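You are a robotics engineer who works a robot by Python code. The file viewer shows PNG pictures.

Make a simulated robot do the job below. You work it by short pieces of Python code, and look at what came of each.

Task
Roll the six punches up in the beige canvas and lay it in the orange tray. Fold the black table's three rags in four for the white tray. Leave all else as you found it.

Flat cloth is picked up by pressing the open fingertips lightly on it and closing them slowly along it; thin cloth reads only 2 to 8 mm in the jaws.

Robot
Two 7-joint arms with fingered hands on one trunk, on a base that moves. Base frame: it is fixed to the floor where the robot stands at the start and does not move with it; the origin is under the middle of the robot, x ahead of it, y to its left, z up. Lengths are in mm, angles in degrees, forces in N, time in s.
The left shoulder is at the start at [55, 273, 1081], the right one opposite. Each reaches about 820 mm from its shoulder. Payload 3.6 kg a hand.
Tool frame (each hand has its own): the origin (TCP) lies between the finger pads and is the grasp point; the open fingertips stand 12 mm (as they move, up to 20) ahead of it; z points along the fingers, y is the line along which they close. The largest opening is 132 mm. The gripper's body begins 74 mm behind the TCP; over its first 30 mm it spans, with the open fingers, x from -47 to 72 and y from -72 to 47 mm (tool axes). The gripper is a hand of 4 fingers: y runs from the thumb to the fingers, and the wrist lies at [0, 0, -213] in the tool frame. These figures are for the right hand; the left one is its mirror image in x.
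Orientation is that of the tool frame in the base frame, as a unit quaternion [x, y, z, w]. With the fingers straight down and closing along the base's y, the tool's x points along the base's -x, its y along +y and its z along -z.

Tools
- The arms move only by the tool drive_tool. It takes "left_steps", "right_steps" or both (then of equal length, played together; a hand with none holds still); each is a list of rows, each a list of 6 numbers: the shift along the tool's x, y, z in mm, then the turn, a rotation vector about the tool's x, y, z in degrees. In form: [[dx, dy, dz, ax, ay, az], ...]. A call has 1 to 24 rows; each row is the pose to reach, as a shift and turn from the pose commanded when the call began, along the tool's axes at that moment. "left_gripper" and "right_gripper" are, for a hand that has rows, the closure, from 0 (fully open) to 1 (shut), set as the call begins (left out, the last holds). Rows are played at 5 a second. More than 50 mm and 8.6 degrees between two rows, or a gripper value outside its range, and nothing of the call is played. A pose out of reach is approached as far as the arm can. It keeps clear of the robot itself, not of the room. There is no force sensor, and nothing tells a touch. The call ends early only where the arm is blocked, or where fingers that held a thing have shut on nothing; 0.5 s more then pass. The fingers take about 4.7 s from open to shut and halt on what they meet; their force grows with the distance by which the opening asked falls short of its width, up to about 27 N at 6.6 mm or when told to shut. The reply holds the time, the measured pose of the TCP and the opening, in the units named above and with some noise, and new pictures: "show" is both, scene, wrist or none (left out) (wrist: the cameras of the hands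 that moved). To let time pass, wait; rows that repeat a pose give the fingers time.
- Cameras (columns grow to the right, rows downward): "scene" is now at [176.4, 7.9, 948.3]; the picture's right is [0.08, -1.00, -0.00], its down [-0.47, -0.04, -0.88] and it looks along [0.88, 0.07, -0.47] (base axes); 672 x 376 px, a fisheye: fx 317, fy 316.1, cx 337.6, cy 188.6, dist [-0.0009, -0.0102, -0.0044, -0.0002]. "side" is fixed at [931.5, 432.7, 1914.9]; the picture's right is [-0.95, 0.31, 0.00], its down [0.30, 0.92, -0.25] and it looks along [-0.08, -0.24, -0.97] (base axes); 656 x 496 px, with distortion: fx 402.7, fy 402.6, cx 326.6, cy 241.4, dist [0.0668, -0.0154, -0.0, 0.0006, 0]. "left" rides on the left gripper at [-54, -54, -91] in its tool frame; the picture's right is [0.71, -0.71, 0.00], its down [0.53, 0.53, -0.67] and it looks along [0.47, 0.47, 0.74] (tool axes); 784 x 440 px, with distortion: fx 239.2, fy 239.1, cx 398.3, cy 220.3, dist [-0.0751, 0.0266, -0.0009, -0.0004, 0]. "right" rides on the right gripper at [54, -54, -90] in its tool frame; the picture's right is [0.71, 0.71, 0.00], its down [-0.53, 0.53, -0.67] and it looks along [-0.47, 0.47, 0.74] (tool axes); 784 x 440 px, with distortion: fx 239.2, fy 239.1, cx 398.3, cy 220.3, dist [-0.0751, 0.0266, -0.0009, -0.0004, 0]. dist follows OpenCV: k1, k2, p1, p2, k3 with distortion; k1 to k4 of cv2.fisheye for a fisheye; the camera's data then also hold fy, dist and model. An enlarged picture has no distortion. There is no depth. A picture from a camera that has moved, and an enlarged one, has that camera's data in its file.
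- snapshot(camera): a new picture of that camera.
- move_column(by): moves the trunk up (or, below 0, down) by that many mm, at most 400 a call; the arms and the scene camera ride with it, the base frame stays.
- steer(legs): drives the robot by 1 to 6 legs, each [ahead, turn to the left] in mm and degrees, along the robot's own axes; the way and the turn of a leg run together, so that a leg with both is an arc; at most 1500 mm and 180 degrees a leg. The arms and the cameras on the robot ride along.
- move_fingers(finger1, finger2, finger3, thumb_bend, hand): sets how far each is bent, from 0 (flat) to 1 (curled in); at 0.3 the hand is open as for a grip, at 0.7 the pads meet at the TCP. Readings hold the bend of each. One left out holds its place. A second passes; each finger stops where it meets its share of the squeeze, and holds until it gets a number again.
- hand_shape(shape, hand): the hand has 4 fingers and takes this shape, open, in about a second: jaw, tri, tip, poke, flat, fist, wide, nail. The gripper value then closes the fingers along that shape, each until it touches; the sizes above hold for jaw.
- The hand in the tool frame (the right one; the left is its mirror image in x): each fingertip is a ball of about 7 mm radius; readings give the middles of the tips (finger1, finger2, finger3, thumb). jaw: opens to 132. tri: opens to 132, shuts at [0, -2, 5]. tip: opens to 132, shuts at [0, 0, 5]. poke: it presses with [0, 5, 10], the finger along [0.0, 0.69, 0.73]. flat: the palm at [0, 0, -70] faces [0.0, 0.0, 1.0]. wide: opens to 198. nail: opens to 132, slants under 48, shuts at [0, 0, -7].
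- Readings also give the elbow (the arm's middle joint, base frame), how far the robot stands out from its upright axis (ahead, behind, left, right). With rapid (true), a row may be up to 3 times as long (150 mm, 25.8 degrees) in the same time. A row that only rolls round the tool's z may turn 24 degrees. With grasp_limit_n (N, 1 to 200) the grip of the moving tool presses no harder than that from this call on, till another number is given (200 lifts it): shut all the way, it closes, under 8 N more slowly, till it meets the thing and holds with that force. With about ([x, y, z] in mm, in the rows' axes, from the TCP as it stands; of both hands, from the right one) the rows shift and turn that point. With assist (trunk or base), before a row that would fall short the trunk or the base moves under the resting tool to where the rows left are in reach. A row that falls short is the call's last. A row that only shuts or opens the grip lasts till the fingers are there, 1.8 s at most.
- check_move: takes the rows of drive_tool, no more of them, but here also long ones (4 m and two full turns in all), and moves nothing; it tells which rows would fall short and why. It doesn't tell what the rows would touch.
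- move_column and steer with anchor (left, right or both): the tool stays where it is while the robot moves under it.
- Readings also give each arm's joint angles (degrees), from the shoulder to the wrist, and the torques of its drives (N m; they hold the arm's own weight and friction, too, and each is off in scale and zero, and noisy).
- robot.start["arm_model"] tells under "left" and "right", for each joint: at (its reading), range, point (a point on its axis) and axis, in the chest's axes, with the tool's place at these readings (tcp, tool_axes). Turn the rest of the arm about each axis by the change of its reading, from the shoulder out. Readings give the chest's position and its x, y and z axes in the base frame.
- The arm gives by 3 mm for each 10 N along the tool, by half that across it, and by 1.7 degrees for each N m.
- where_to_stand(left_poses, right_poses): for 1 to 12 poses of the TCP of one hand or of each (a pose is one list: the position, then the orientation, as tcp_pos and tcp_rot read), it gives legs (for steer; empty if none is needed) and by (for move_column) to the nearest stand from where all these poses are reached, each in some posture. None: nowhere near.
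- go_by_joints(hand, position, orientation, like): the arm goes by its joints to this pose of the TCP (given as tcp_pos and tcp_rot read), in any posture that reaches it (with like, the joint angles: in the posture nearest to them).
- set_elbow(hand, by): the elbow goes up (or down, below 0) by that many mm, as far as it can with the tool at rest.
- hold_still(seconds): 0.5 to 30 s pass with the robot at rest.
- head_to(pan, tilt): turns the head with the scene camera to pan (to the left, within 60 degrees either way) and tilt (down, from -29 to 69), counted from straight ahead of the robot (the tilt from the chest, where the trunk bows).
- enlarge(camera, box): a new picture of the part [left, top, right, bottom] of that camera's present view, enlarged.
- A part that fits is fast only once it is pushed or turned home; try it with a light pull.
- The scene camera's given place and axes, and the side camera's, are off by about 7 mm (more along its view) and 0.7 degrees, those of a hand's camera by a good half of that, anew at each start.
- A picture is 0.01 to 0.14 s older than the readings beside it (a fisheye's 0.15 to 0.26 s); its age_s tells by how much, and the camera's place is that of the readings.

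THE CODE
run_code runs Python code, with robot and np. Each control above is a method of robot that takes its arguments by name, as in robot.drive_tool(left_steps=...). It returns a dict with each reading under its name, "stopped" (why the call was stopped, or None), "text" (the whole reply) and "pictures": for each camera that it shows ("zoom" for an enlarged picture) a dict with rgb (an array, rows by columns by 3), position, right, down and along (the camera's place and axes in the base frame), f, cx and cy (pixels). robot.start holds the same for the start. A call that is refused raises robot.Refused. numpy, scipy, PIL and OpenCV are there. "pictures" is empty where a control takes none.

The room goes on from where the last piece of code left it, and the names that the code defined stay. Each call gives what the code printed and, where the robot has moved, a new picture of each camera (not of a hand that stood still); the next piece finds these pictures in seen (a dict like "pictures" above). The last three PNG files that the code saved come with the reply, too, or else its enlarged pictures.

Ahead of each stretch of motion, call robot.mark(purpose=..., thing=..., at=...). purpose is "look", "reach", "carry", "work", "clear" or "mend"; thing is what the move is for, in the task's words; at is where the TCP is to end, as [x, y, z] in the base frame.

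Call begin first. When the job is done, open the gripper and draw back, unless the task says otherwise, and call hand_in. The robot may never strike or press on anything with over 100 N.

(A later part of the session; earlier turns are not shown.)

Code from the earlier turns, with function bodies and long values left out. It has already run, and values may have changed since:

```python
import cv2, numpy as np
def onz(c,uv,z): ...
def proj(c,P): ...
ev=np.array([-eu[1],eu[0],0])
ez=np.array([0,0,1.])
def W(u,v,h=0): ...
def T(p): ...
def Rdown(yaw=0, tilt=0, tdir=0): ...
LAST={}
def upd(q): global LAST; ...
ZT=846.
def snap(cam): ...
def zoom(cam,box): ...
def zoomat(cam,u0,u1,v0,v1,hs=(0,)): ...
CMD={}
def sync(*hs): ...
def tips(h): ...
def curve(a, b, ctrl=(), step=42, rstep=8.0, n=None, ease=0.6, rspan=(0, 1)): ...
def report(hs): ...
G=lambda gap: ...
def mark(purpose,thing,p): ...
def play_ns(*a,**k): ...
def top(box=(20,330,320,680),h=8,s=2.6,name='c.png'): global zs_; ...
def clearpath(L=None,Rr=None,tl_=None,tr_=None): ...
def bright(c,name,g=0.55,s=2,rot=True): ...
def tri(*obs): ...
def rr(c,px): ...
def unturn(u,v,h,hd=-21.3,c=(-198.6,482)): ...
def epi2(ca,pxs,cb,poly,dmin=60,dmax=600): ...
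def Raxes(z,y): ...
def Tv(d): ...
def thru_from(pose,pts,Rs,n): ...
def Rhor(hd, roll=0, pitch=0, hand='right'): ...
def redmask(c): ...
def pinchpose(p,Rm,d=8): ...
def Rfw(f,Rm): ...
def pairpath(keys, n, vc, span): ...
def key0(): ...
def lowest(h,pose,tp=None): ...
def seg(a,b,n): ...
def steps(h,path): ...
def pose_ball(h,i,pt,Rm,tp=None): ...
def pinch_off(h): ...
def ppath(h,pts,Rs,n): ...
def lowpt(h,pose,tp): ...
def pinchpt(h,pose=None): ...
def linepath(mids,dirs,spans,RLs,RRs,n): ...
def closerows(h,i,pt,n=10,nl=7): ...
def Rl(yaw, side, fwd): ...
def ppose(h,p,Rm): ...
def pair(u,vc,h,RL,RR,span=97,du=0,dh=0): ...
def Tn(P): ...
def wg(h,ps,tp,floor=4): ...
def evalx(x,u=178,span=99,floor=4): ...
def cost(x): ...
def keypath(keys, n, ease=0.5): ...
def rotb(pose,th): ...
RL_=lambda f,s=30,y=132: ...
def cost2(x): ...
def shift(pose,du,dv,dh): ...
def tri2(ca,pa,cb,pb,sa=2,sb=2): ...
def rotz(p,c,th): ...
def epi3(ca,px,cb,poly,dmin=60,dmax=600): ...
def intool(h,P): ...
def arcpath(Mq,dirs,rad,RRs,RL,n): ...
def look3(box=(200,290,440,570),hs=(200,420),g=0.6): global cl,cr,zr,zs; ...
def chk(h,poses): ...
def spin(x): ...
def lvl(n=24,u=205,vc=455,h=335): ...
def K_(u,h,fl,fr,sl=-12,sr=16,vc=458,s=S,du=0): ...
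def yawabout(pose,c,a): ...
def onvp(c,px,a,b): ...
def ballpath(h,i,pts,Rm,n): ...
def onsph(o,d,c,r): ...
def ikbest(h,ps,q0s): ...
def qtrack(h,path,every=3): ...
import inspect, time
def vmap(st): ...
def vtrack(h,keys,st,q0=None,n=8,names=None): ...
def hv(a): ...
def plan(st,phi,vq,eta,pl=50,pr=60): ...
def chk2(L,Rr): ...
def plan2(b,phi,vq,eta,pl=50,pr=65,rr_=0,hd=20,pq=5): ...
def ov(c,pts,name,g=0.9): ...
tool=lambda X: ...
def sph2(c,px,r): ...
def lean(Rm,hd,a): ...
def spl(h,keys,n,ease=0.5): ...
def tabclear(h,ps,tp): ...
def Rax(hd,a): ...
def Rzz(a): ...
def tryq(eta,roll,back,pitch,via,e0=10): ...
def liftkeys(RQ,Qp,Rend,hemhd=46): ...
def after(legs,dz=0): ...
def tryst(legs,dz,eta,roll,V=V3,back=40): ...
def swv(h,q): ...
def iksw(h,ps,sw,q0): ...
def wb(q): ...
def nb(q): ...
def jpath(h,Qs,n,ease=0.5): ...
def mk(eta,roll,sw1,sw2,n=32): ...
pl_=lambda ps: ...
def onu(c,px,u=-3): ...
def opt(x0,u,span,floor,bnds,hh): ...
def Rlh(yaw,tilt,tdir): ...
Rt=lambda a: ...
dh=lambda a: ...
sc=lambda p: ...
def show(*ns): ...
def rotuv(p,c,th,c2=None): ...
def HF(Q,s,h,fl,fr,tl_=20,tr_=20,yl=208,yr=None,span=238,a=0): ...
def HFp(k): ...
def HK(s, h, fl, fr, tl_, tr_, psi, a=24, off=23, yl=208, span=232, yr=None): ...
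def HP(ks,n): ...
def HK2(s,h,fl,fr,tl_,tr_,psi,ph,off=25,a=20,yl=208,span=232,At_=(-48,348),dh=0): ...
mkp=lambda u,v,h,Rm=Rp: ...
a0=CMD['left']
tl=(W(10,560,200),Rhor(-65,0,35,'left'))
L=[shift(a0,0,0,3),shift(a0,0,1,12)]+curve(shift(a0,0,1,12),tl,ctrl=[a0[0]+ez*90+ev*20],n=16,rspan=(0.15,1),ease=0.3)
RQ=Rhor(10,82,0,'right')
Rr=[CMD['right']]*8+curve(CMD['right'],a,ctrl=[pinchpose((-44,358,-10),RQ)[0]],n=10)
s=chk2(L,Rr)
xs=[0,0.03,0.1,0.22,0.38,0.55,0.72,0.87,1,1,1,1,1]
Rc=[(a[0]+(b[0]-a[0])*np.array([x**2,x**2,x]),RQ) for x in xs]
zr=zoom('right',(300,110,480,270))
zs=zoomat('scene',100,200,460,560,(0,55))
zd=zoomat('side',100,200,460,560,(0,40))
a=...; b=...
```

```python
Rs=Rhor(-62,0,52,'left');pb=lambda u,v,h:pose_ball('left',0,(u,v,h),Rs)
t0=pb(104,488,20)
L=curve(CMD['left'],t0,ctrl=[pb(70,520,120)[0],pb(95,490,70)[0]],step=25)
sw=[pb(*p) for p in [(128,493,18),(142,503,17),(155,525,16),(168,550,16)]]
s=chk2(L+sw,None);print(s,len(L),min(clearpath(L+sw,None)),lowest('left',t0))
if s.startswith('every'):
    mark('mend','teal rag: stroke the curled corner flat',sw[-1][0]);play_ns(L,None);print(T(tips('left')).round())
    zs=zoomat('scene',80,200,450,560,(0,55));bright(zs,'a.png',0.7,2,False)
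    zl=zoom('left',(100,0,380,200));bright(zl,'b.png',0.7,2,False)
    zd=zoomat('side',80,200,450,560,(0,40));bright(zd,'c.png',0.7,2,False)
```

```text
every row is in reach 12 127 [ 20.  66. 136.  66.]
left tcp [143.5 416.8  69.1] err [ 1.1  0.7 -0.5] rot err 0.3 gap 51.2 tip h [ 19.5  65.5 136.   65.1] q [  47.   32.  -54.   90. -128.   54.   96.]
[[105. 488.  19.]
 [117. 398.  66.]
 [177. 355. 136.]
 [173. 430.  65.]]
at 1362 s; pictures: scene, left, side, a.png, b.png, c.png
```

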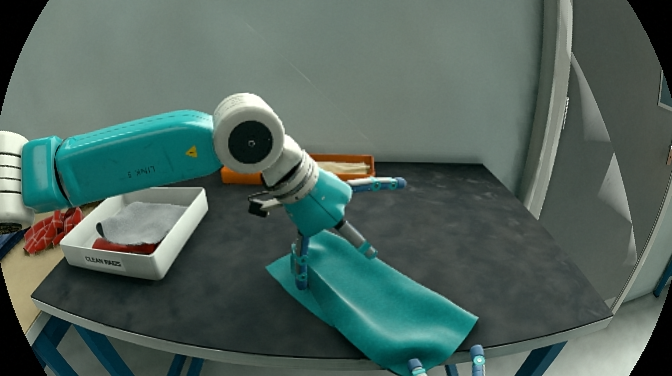

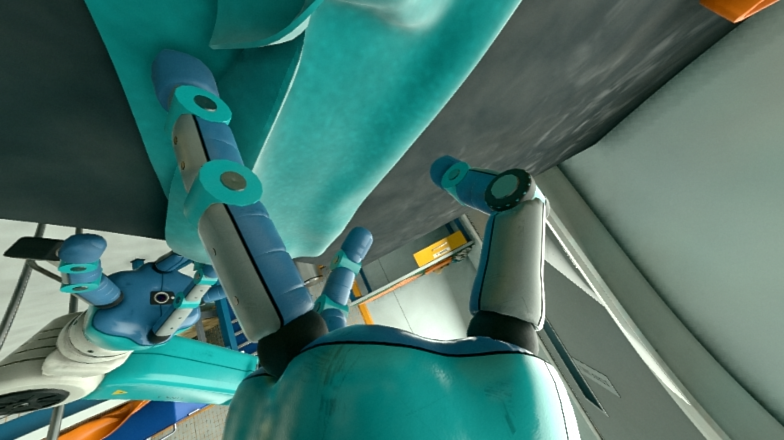

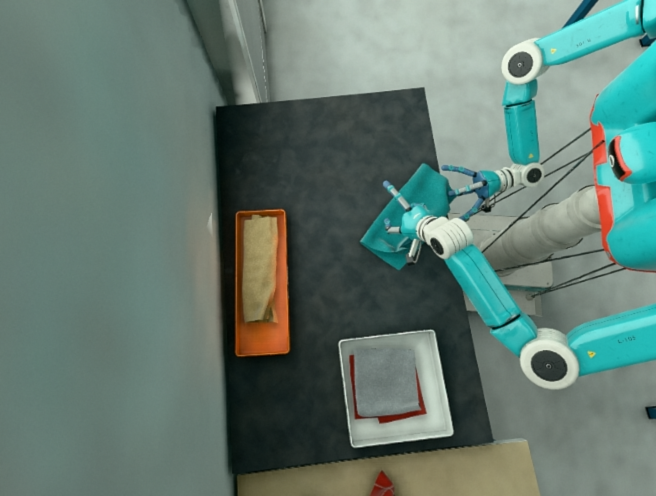

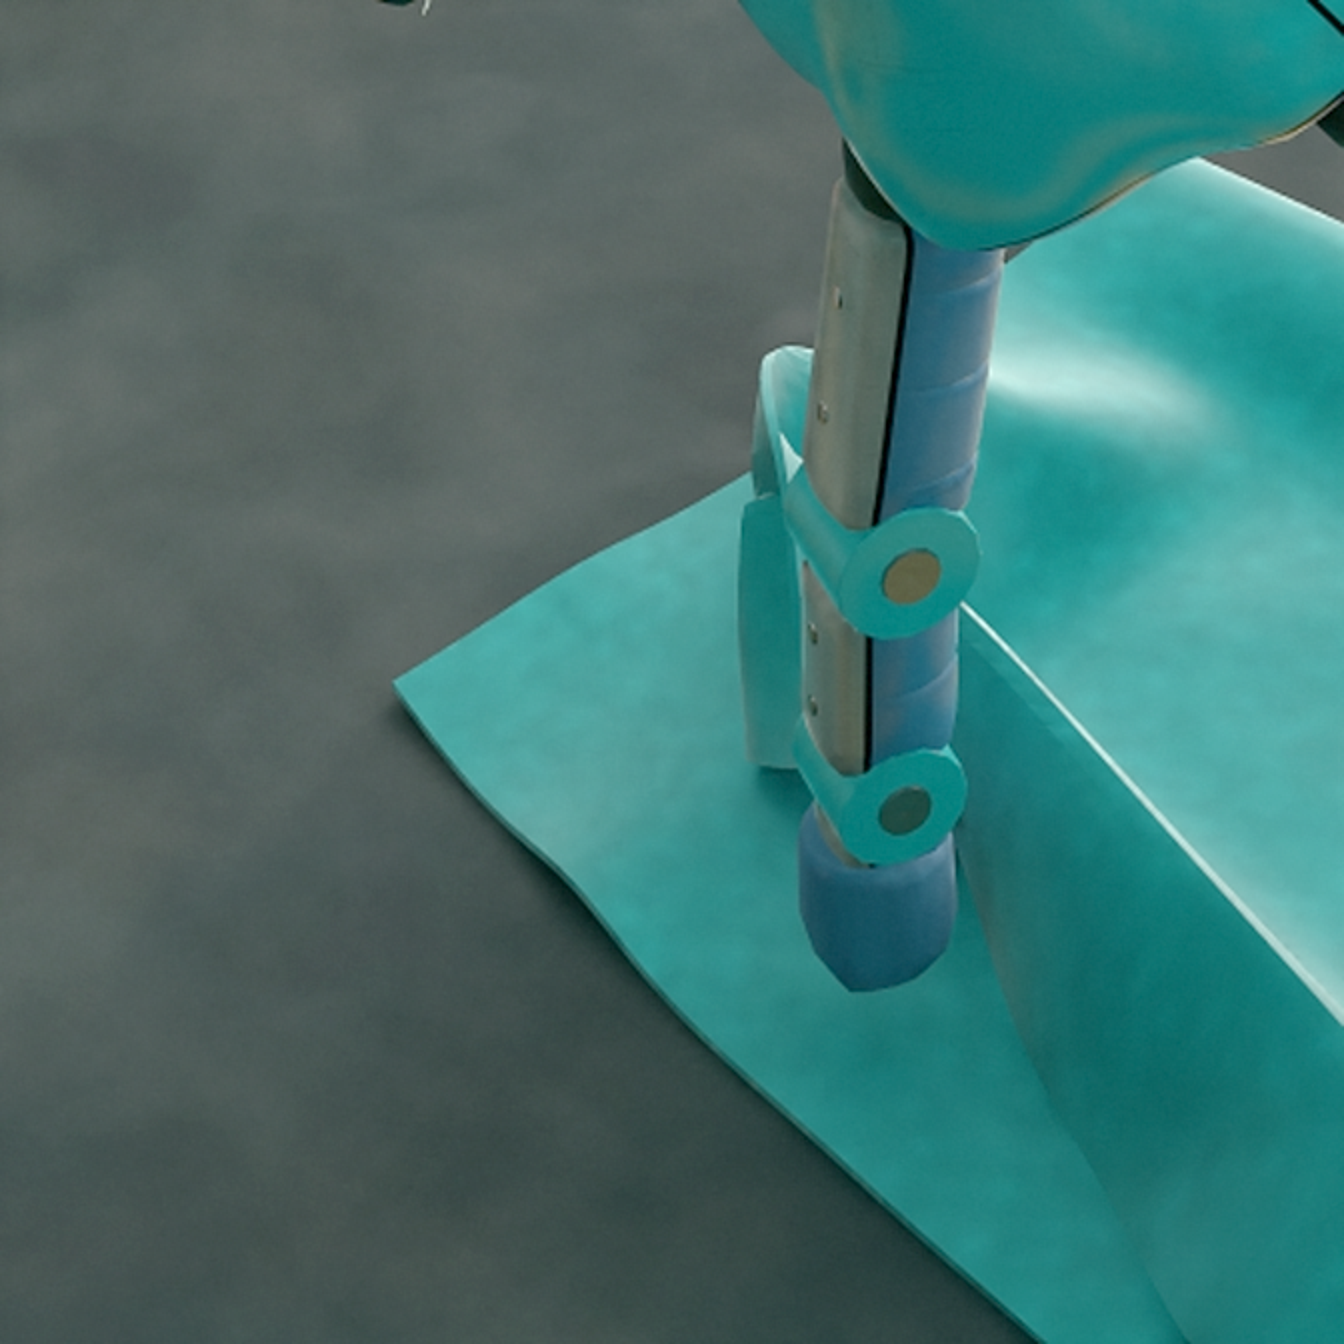

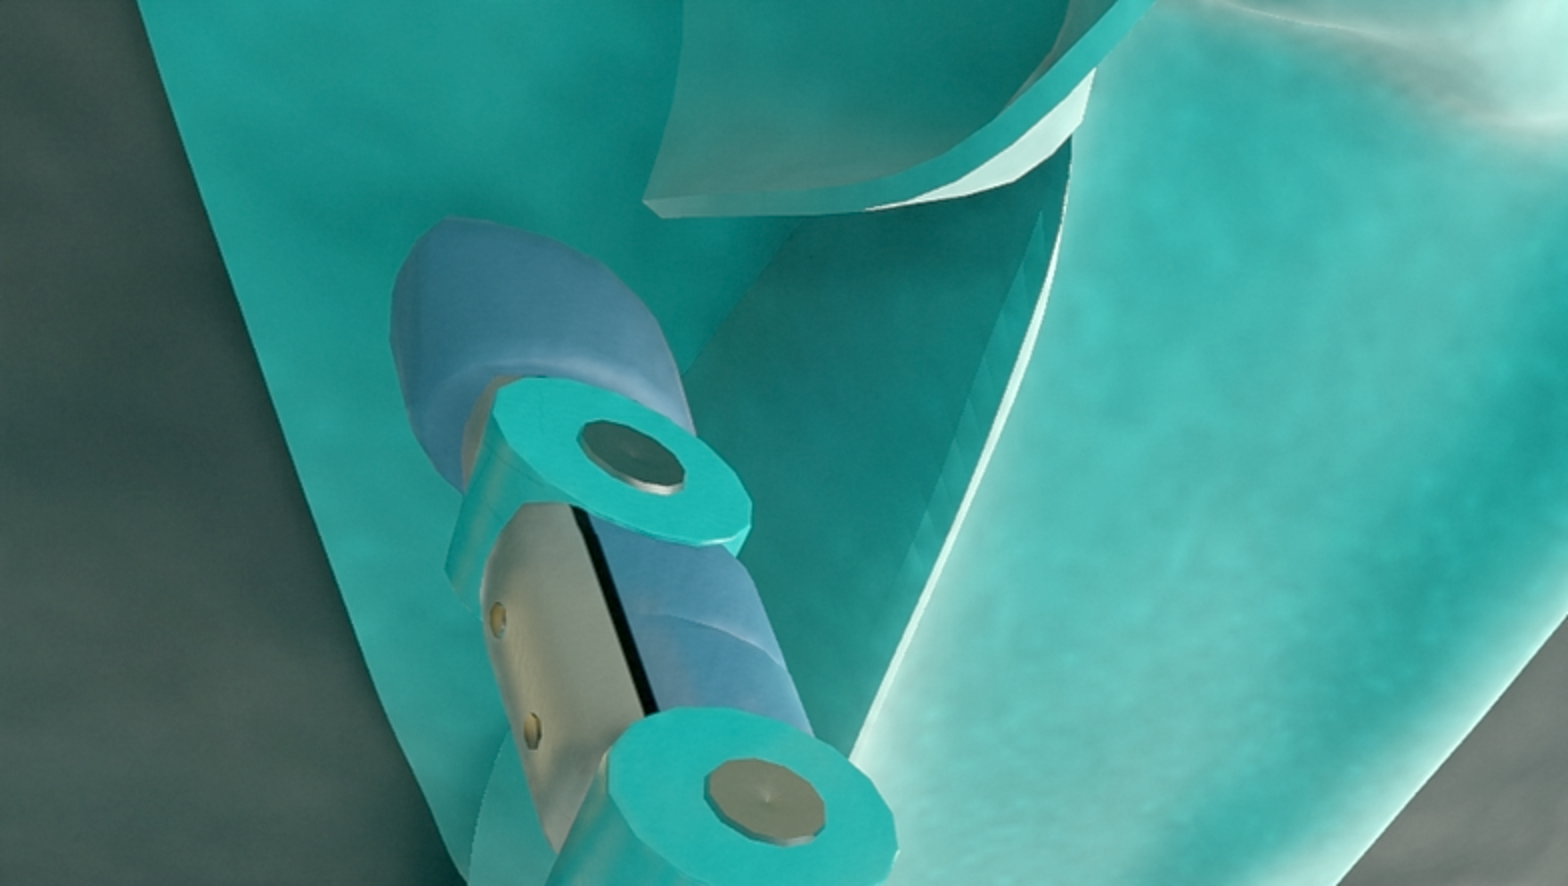

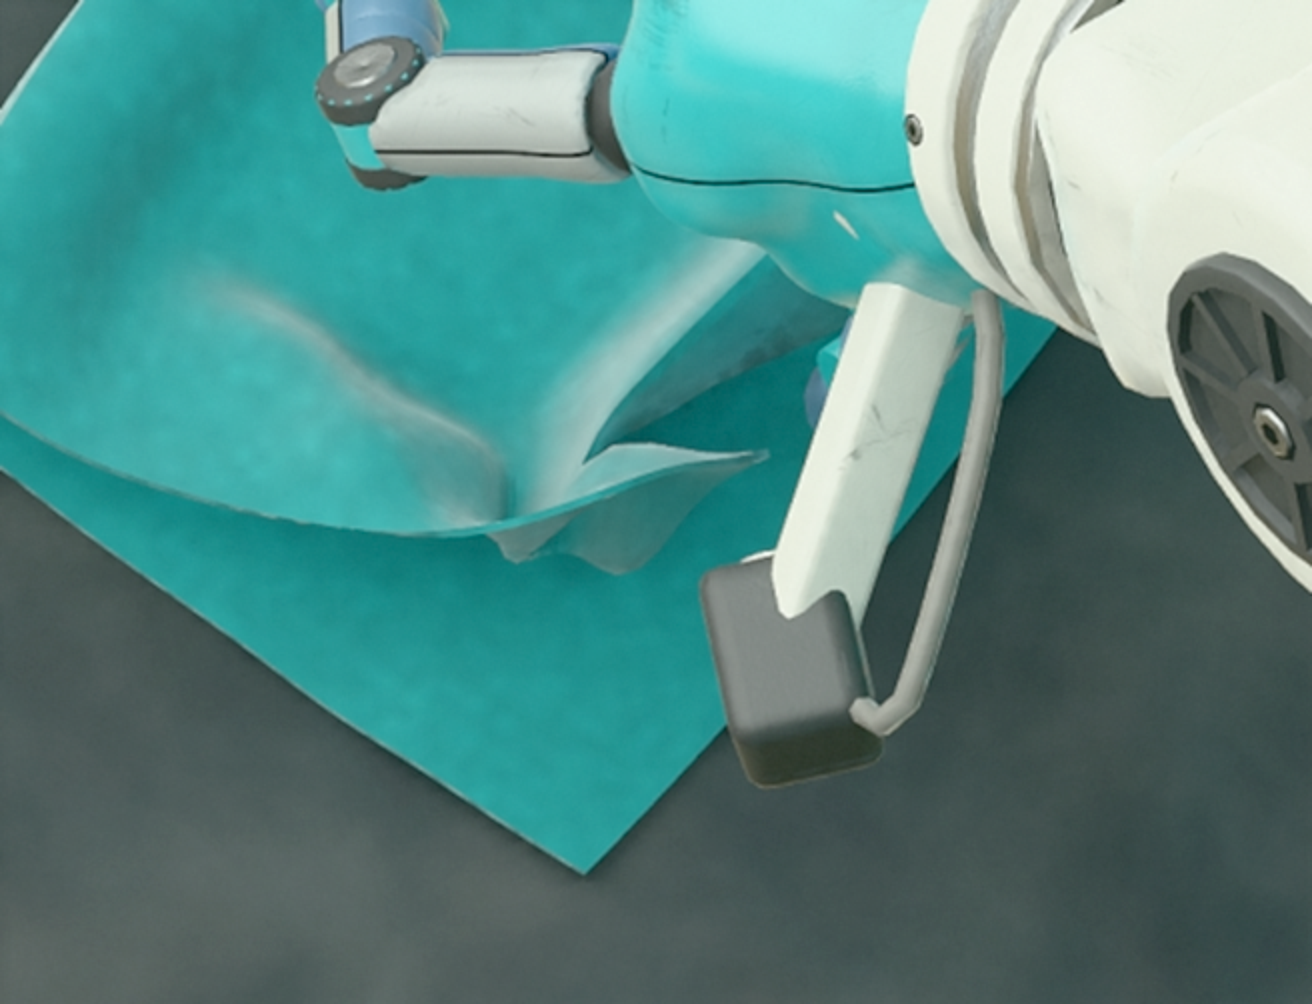

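```python
print((2*proj(zl,tips('left')[0])).round(),(2*proj(zs,tips('left')[0])).round())
print('tip',tri2(zl,(652,208),zd,(768,455)),[T(onz(zl,(326,104),ZT+h)).round(1).tolist() for h in (12,18,24)])
for px,h in [((795,232),5),((695,365),5),((1070,170),30),((980,480),30),((1010,180),26)]: print(px,T(onz(zl,(px[0]/2,px[1]/2),ZT+h)).round())
```

```text
[501. 310.] [904. 886.]
tip (array([130.8, 509.2,  60.3]), [0.6, 0.6]) [[115.2, 485.6, 12.0], [117.1, 488.5, 18.0], [118.9, 491.5, 24.0]]
(795, 232) [121. 476.   5.]
(695, 365) [106. 471.   5.]
(1070, 170) [144. 486.  30.]
(980, 480) [125. 469.  30.]
(1010, 180) [140. 485.  26.]
at 1362 s; pictures: none, as the robot has not moved
```

```python
ks=[pb(*p) for p in [(108,480,19),(122,481,18),(135,489,17),(147,506,16),(156,524,16),(163,542,16)]]
L=spl('left',ks,16,0.3);print(chk2(L,None))
play_ns(L,None);time.sleep(0.4)
zs=zoomat('scene',80,220,450,590,(0,55));bright(zs,'a.png',0.7,2,False)
zl=zoom('left',(100,0,380,200));bright(zl,'b.png',0.7,2,False)
```

```text
every row is in reach
left tcp [202.8 471.3  65.6] err [ 1.3  1.2 -0. ] rot err 0.3 gap 51.2 tip h [ 15.8  61.9 132.6  61.8] q [  48.   36.  -51.   79. -115.   51.   79.]
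at 1366 s; pictures: scene, left, side, a.png, b.png
```

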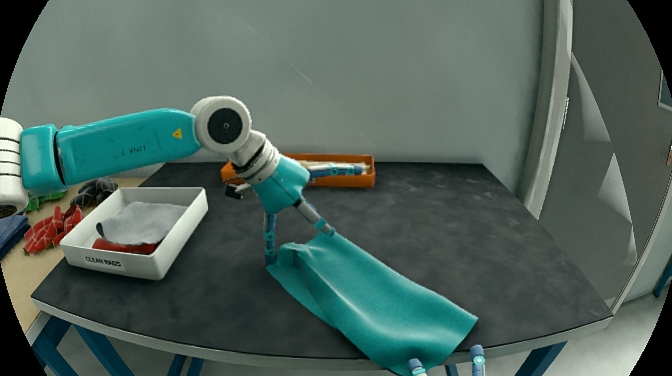

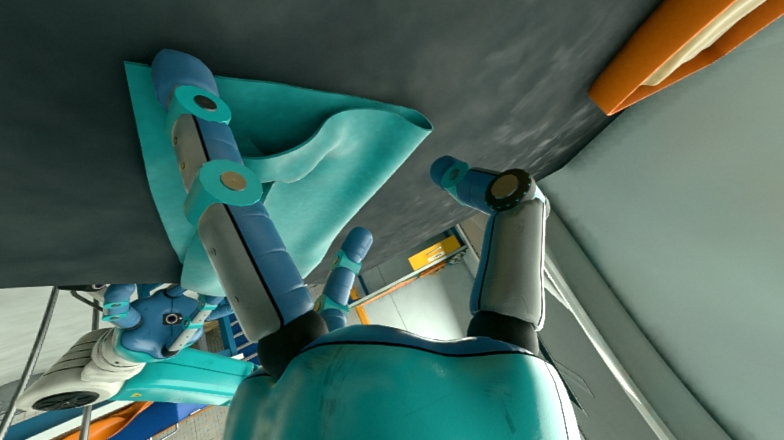

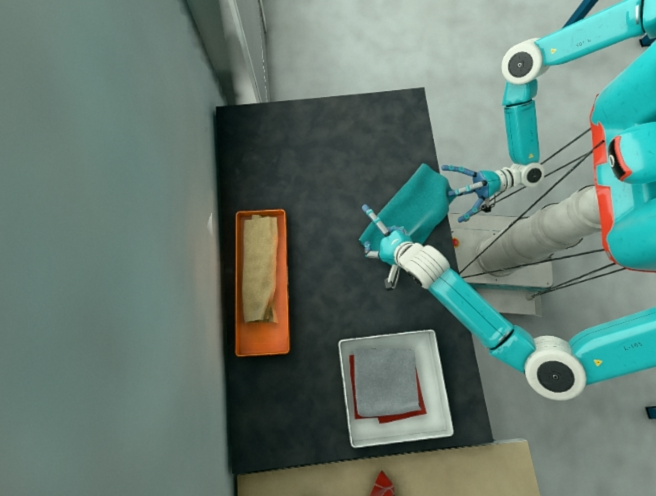

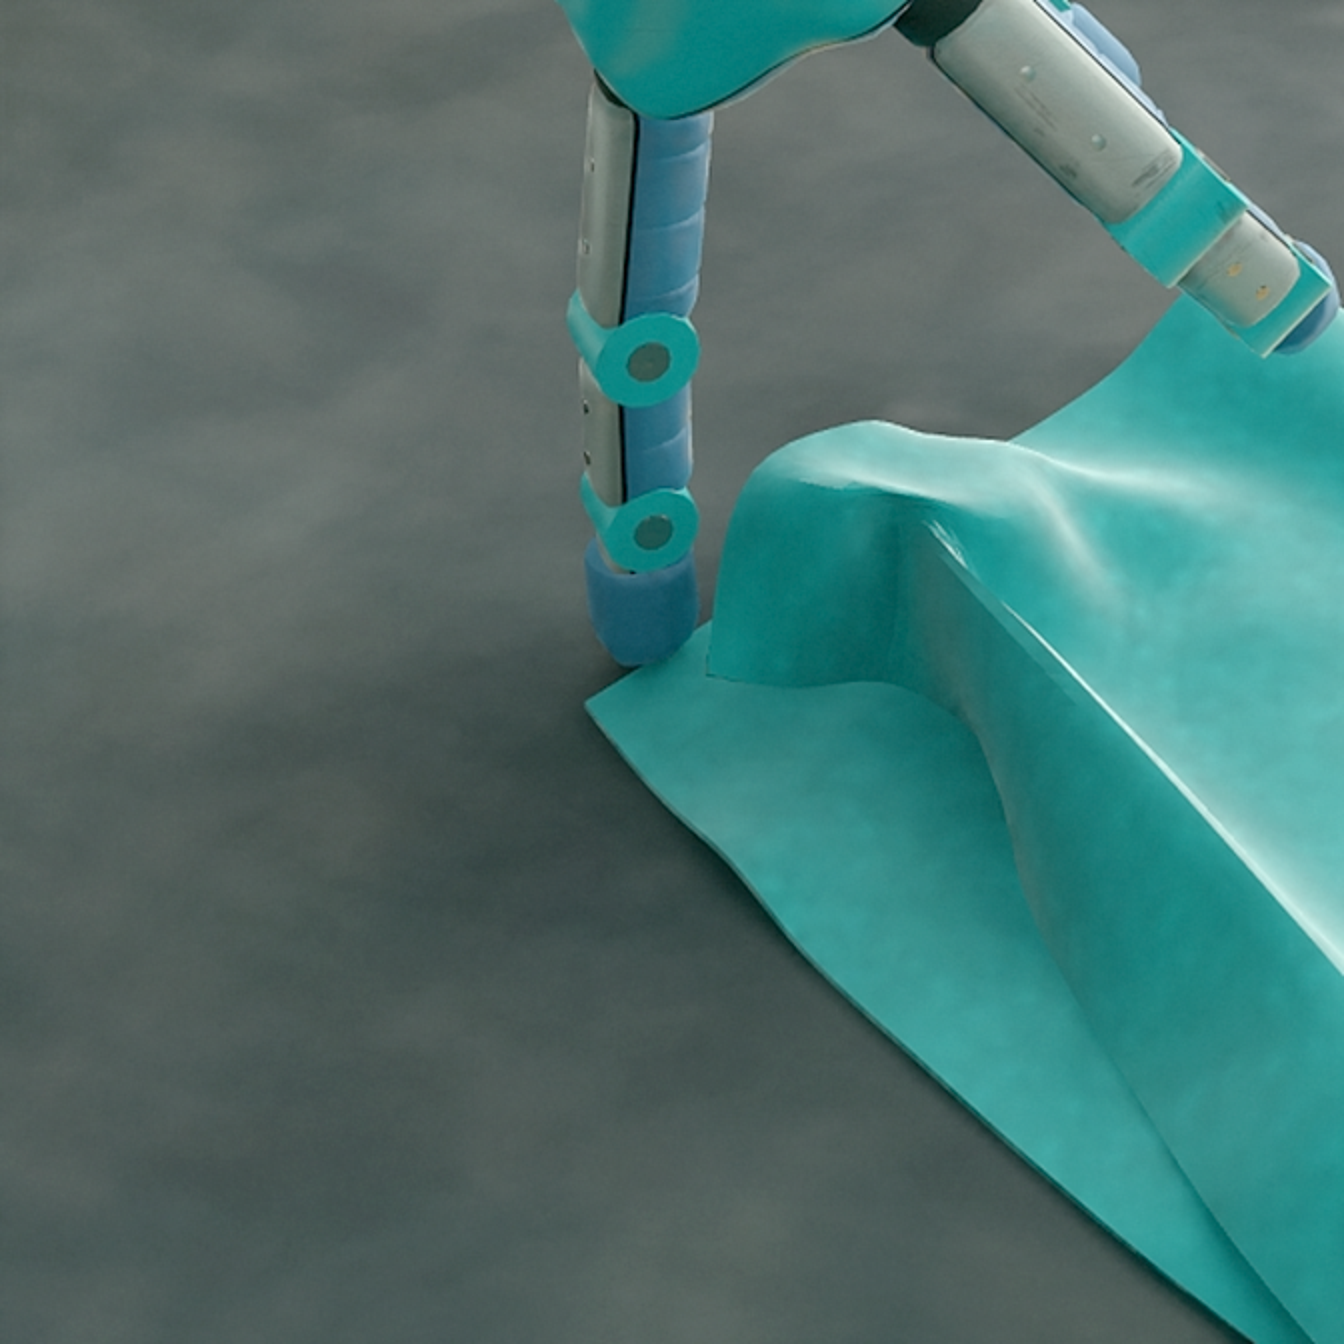

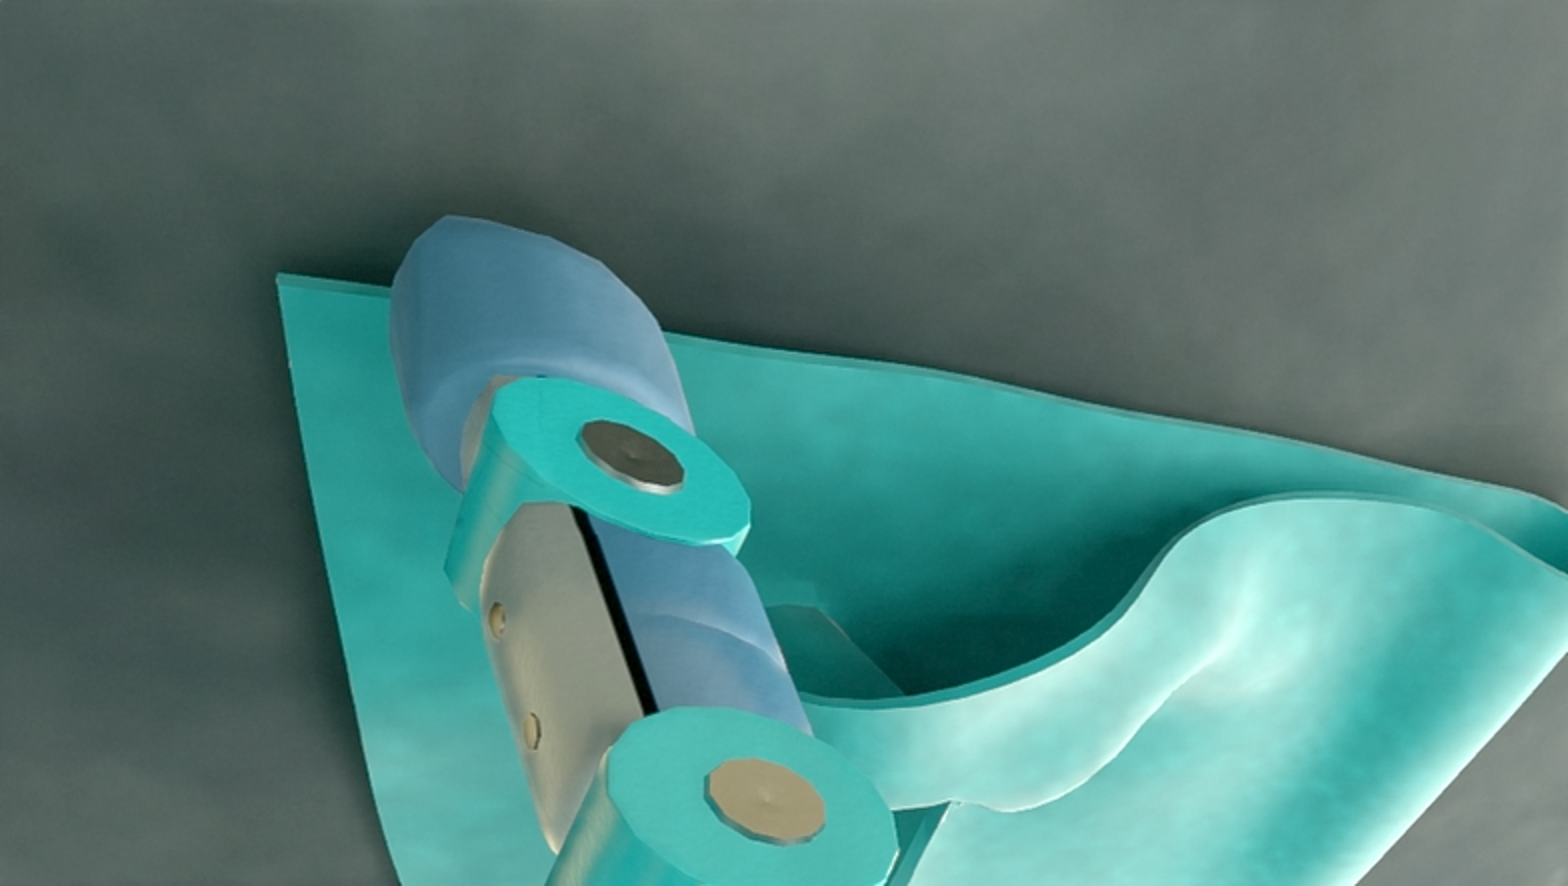

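```python
cp=np.array(LAST['chest position']);ca=LAST['chest axes']
def RP(p): return Rax(105,0)*Rhor(14,86,p,'right')
keys=[ppose('right',(-19,362,28),Rhor(11,83,8)),ppose('right',(-2,369,90),Rhor(14,86,28)),ppose('right',(35,385,180),Rhor(20,90,52)),ppose('right',(75,398,265),Rdown(-55,26,25)),ppose('right',(92,395,325),Rdown(-10,22,28)),ppose('right',(92,385,350),Rdown(40,20,35)),ppose('right',(88,375,358),Rdown(82,20,45))]
Rr=spl('right',keys,44,0.35)
a0=CMD['left'];tl=(W(70,610,265),Rhor(-88,0,12,'left'))
L=curve(a0,tl,ctrl=[a0[0]+ez*70+ev*60,W(110,640,250)],n=22)
print(steps('left',L),steps('right',Rr),clearpath(L,Rr)[::3],[int(tabclear('right',x,LAST['right_fingertips'])) for x in Rr[:10]])
print(chk2(L[1::2],Rr[1::2]));qtrack('right',Rr,5);qtrack('left',L,11)
```

```text
(np.float64(14.7), np.float64(2.4)) (np.float64(22.6), np.float64(5.1)) [190, 179, 162, 143, 132, 134, 148, 150, 148, 151, 156, 165, 159, 148, 141] [12, 19, 28, 38, 49, 61, 76, 93, 111, 131]
every row is in reach
right 4 [-15. 365.  76.] [  57.   25. -104.  117.  -23.  -86.  100.] 0.0 elbow [-157.   53.  254.] wrist [-208.  320.  156.]
right 9 [ 18. 378. 159.] [ 73.  30. -85. 123.  26. -78.  87.] 0.1 elbow [-114.   47.  355.] wrist [-125.  333.  309.]
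right 14 [ 65. 395. 256.] [ 91.  31. -75. 105.  68. -73.  55.] 0.0 elbow [-96.  72. 454.] wrist [-29. 353. 442.]
right 19 [ 89. 400. 314.] [ 98.  30. -72.  93.  83. -76.  21.] 0.0 elbow [-96.  91. 493.] wrist [ 11. 360. 508.]
right 24 [ 89. 395. 334.] [100.  30. -71.  90.  87. -78.  -8.] 0.0 elbow [-98.  94. 505.] wrist [ 19. 357. 531.]
right 29 [ 89. 389. 347.] [100.  31. -70.  89.  90. -79. -36.] 0.0 elbow [-100.   89.  511.] wrist [ 24. 348. 546.]
right 34 [ 89. 384. 358.] [101.  31. -69.  87.  93. -81. -62.] 0.3 elbow [-102.   88.  514.] wrist [ 29. 342. 558.]
right 39 [ 87. 378. 363.] [100.  33. -67.  87.  94. -81. -86.] 0.3 elbow [-104.   79.  511.] wrist [ 31. 330. 563.]
right 43 [ 85. 373. 366.] [  99.   34.  -66.   88.   95.  -81. -105.] 0.3 elbow [-105.   73.  509.] wrist [ 33. 322. 565.]
left 10 [161. 562. 171.] [ 33.  53. -32.  95. -79.  50.  45.] 0.0 elbow [-113.  911.  269.] wrist [119. 737. 284.]
left 21 [ 70. 610. 265.] [ 15.  57. -10. 107. -52.  60.  24.] 0.2 elbow [-186.  955.  254.] wrist [ 63. 818. 309.]
at 1366 s; pictures: scene, side
```

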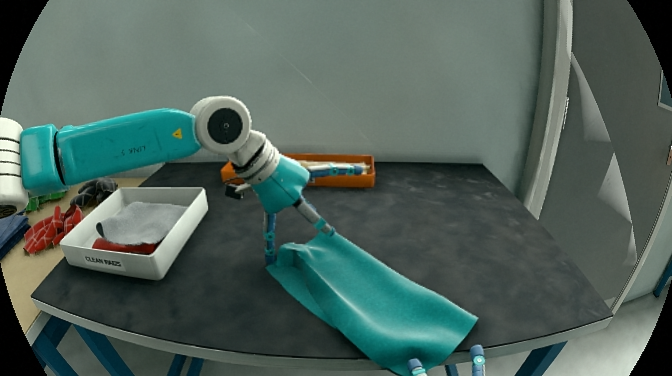

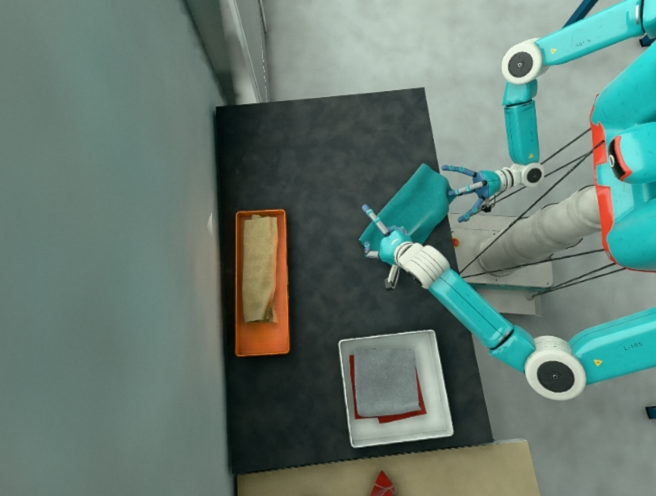

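```python
print(len(L),len(Rr))
print(T(Rr[0][0]),T(Rr[-1][0]),T(L[0][0]),T(L[-1][0]))
report()
import inspect
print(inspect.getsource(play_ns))
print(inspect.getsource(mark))
```

```text
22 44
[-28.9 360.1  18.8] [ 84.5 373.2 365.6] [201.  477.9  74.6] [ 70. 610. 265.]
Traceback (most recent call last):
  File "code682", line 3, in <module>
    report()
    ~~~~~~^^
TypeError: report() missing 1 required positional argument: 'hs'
at 1366 s; pictures: none, as the robot has not moved
```

```python
mark('carry','teal rag',Rr[-1][0])
play_ns(L,Rr)
report(['left','right'])
upd(robot.head_to(pan=0,tilt=10)); sync('left','right')
```

```text
left tcp [ 70.  610.2 265. ] err [-0.   0.2  0. ] rot err 0.5 gap 51.2 tip h [174.7 264.5 361.2 263.7] q [ 14.  58. -10. 108. -52.  59.  25.]
right tcp [ 85.2 372.3 366. ] err [ 0.6 -1.   0.4] rot err 0.2 gap 0.0 tip h [341.4 357.  383.2 361. ] q [  99.   34.  -65.   88.   95.  -82. -105.]
left tcp [ 70.  610.2 265. ] err [-0.   0.2  0. ] rot err 0.5 gap 51.2 tip h [174.7 264.5 361.2 263.7] q [ 14.  58. -10. 108. -52.  59.  25.]
right tcp [ 85.2 372.3 366. ] err [ 0.6 -1.   0.4] rot err 0.2 gap 0.0 tip h [341.4 357.  383.2 361. ] q [  99.   34.  -65.   88.   95.  -82. -105.]
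at 1377 s; pictures: scene, right, left, side
```

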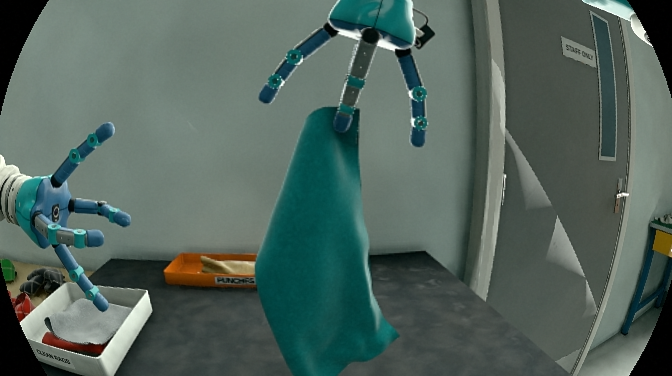

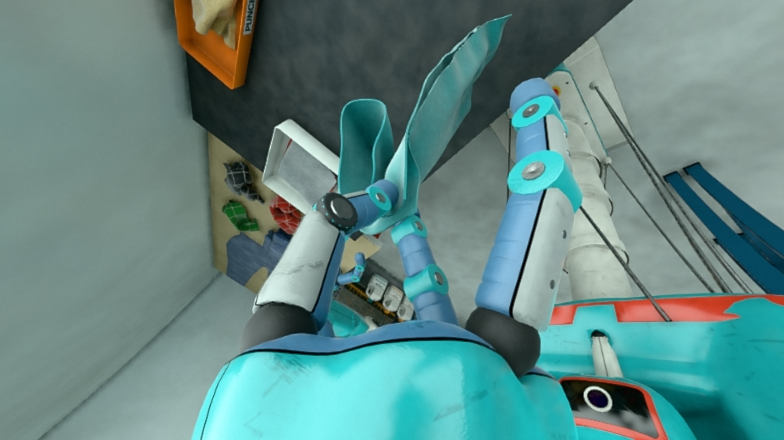

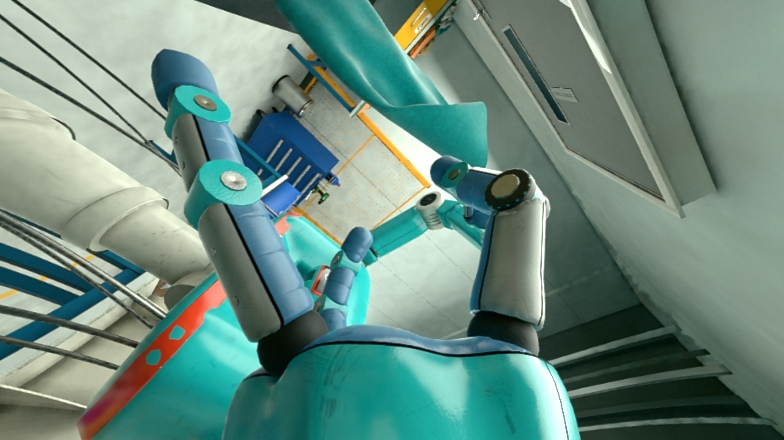

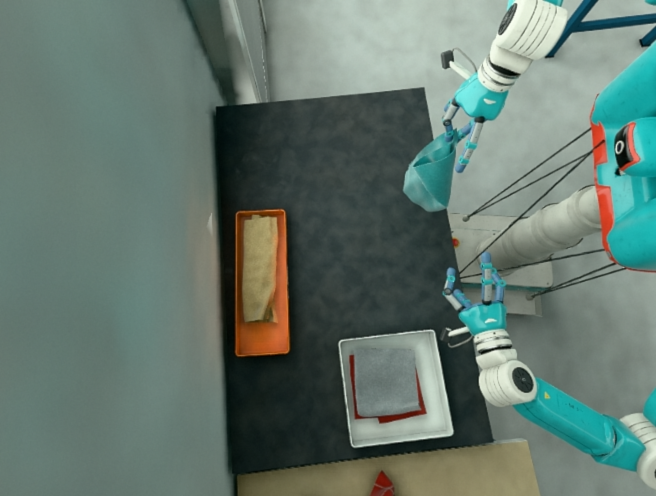

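```python
cr=snap('right'); cl=snap('left'); cs=snap('scene'); cd=snap('side')
z1=zoom('right',[300,0,540,250]); z2=zoom('scene',[190,90,480,376]); z3=zoom('side',[380,100,490,230])
```

```text
at 1377 s; pictures: 3397_zoom.png, 3399_zoom.png, 3400_zoom.png
```

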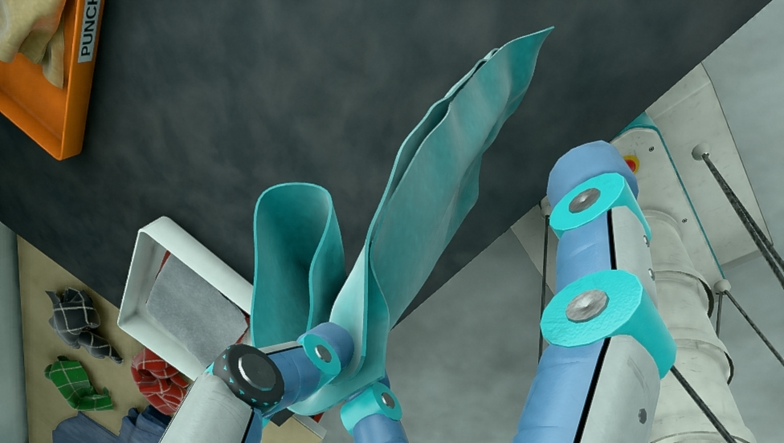

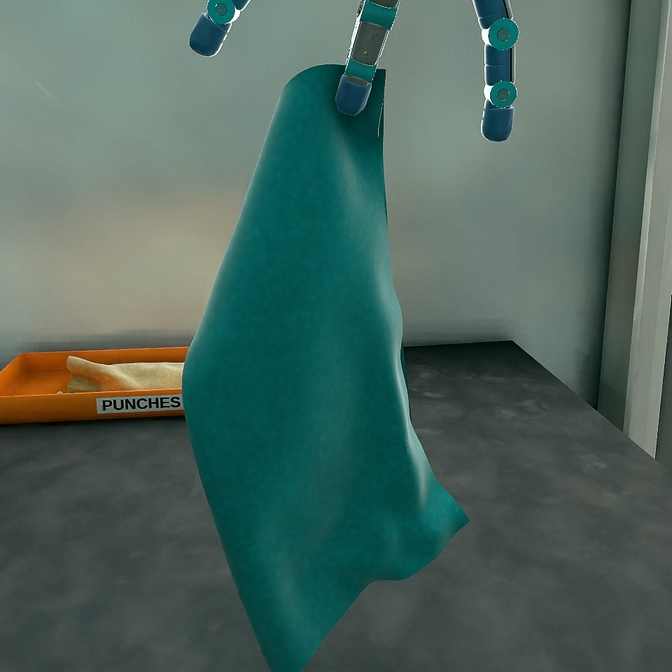

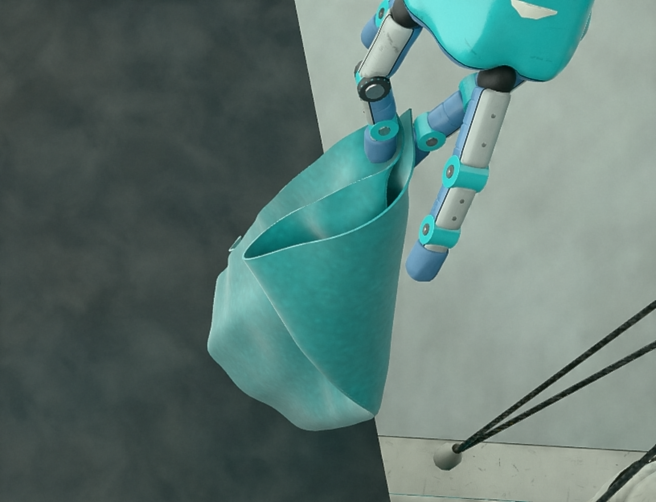

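```python
print(z1['rgb'].shape,z2['rgb'].shape,z3['rgb'].shape)
outer=[(408,190),(385,212),(350,230),(300,243),(270,253),(245,258)]
inner=[(245,258),(248,248),(260,237),(290,215),(330,195),(365,180),(387,168)]
print('outer');epi2(z1,[(251,340),(254,290),(254,250),(255,210),(262,192),(280,185),(300,183),(320,187),(331,197)],z3,outer,60,400)
print('inner');epi2(z1,[(300,183),(320,187),(331,197),(331,208),(326,230),(315,255),(310,280),(310,320)],z3,inner,60,400)
print(T(tips('right')))
print(proj(z3,tips('right')).round(0),proj(z1,tips('right')).round(0),proj(z2,tips('right')).round(0))
z4=zoom('left',[330,0,520,200])
```

```text
(443, 784, 3) (672, 672, 3) (502, 656, 3)
outer
(251, 340) 0.0 [117.3 406.5 350.9]
(254, 290) 0.2 [128.5 402.  334. ]
(254, 250) 0.1 [138.7 398.7 319.8]
(255, 210) 0.3 [149.3 395.1 304.5]
(262, 192) 0.1 [152.2 392.  296.2]
(280, 185) 0.3 [149.1 388.7 288.3]
(300, 183) 0.3 [143.7 385.2 282.1]
(320, 187) 0.3 [136.5 382.9 277.2]
(331, 197) 0.1 [130.1 381.9 278.7]
inner
(300, 183) 0.2 [141.5 378.7 293.2]
(320, 187) 0.1 [134.2 374.2 292.8]
(331, 197) 0.2 [128.1 371.8 297. ]
(331, 208) 0.2 [125.2 372.1 302.6]
(326, 230) 0.2 [121.1 374.  313.4]
(315, 255) 0.2 [118.3 376.7 325.9]
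(310, 280) 0.1 [114.1 378.7 336.1]
(310, 320) 0.0 [105.8 380.7 349.7]
[[ 78.1 302.2 341.4]
 [ 82.2 375.5 357. ]
 [ 94.  446.1 383.2]
 [ 93.  372.5 361.1]]
[[381.  46.]
 [409. 161.]
 [430. 274.]
 [389. 154.]] [[588. 186.]
 [365. 370.]
 [221. 475.]
 [340. 352.]] [[481. 125.]
 [337.  92.]
 [189.  37.]
 [340.  85.]]
at 1377 s; pictures: 3401_zoom.png
```

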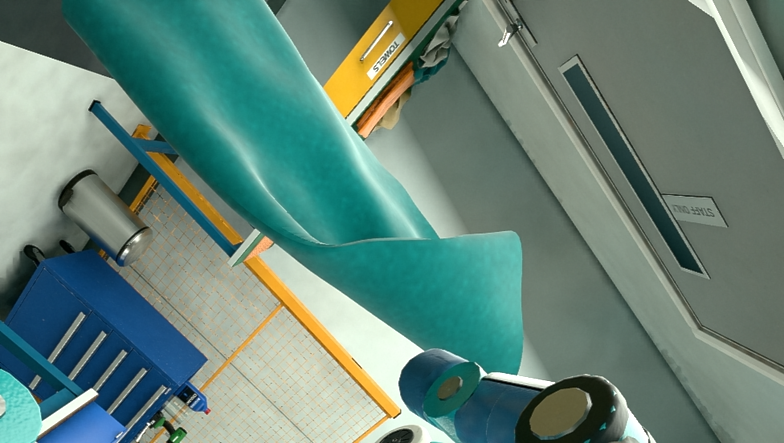

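```python
hemL=[(521,375),(521,300),(521,245),(518,235),(510,231)]
epi2(z1,[(251,340),(254,290),(254,250),(255,210),(262,192),(280,185),(300,183),(320,187),(331,197)],z4,hemL,60,400)
print('fold line by side+left')
epi2(z3,[(245,258),(265,295),(285,335),(320,372),(350,398),(375,417)],z4,[(515,232),(470,236),(420,240),(370,240),(330,245),(290,235),(262,205)],600,1400)
print('scene+left')
epi2(z2,[(283,85),(240,200),(210,290),(184,365),(190,430),(220,540)],z4,[(521,375),(521,300),(515,232),(470,236),(420,240),(370,240),(330,245),(290,235),(262,205)],200,700)
print(T(z4['position']),T(z1['position']),T(z2['position']),T(z3['position']))
```

```text
(251, 340) 0.0 [118.6 428.7 332.3]
(254, 290) 0.1 [131.1 419.5 316.3]
(254, 250) 0.0 [143.1 416.4 299.2]
(255, 210) 6.5 [150.4 398.3 300.2]
(262, 192) 4.9 [150.6 387.8 302.2]
(280, 185) 0.0 [142.9 372.2 314.5]
(300, 183) 0.1 [133.2 353.9 335.7]
(320, 187) 0.0 [125.4 341.5 351.8]
(331, 197) 0.0 [121.  336.9 360.1]
fold line by side+left
(245, 258) 6.5 [152.5 390.1 291.6]
(265, 295) 0.1 [143.4 409.4 285.1]
(285, 335) 0.3 [133.3 429.  274.5]
(320, 372) 0.2 [112.  445.2 255.5]
(350, 398) 0.2 [ 91.5 455.1 235.2]
(375, 417) 0.0 [ 72.1 461.1 214.2]
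scene+left
(283, 85) 1.7 [106.5 400.5 361.5]
(240, 200) 0.2 [140.6 424.7 296.5]
(210, 290) 0.3 [107.9 441.9 251.8]
(184, 365) 0.2 [ 76.6 453.9 222.8]
(190, 430) 0.2 [ 67.2 451.4 192.6]
(220, 540) 88.5 [ 29.8 436.5 159.1]
[121.6 714.7 229.6] [110.7 286.8 450.7] [-209.5  420.7  345.2] [ 372.2  719.8 1058.3]
at 1377 s; pictures: none, as the robot has not moved
```

```python
edgeS=[(385,70),(384,150),(387,230),(398,295),(402,330),(404,400),(415,445),(435,490),(468,520)]
epi2(z1,[(367,350),(368,300),(372,245),(390,195),(415,145),(450,100),(497,52),(553,27)],z2,edgeS,60,450)
print('far layer');epi2(z1,[(362,262),(380,205),(400,150),(430,108),(470,72),(497,48)],z2,edgeS,60,450)
zz=zoom('right',[335,85,415,200]);bright(zz,'a.png',0.7,2,False)
zd=zoomat('side',60,170,340,470,(280,370));bright(zd,'b.png',0.7,2,False)
zl=zoom('left',[410,90,500,190]);bright(zl,'c.png',0.7,2,False)
```

```text
(367, 350) 12.7 [ 90.9 354.8 372.5]
(368, 300) 0.3 [ 98.9 347.6 365.9]
(372, 245) 0.2 [106.2 346.  347.6]
(390, 195) 0.1 [110.9 344.5 320.4]
(415, 145) 0.0 [115.2 341.4 282.4]
(450, 100) 0.1 [116.2 333.4 237.8]
(497, 52) 0.1 [114.3 321.6 144.7]
(553, 27) 0.1 [ 98.3 298.6 108.1]
far layer
(362, 262) 0.2 [105.8 346.1 357.1]
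(380, 205) 0.1 [111.3 344.6 329.8]
(400, 150) 0.1 [117.8 341.5 296.3]
(430, 108) 0.1 [120.  335.9 257.6]
(470, 72) 0.0 [118.  329.2 192.3]
(497, 48) 0.0 [115.7 320.7 142.6]
at 1377 s; pictures: a.png, b.png, c.png
```

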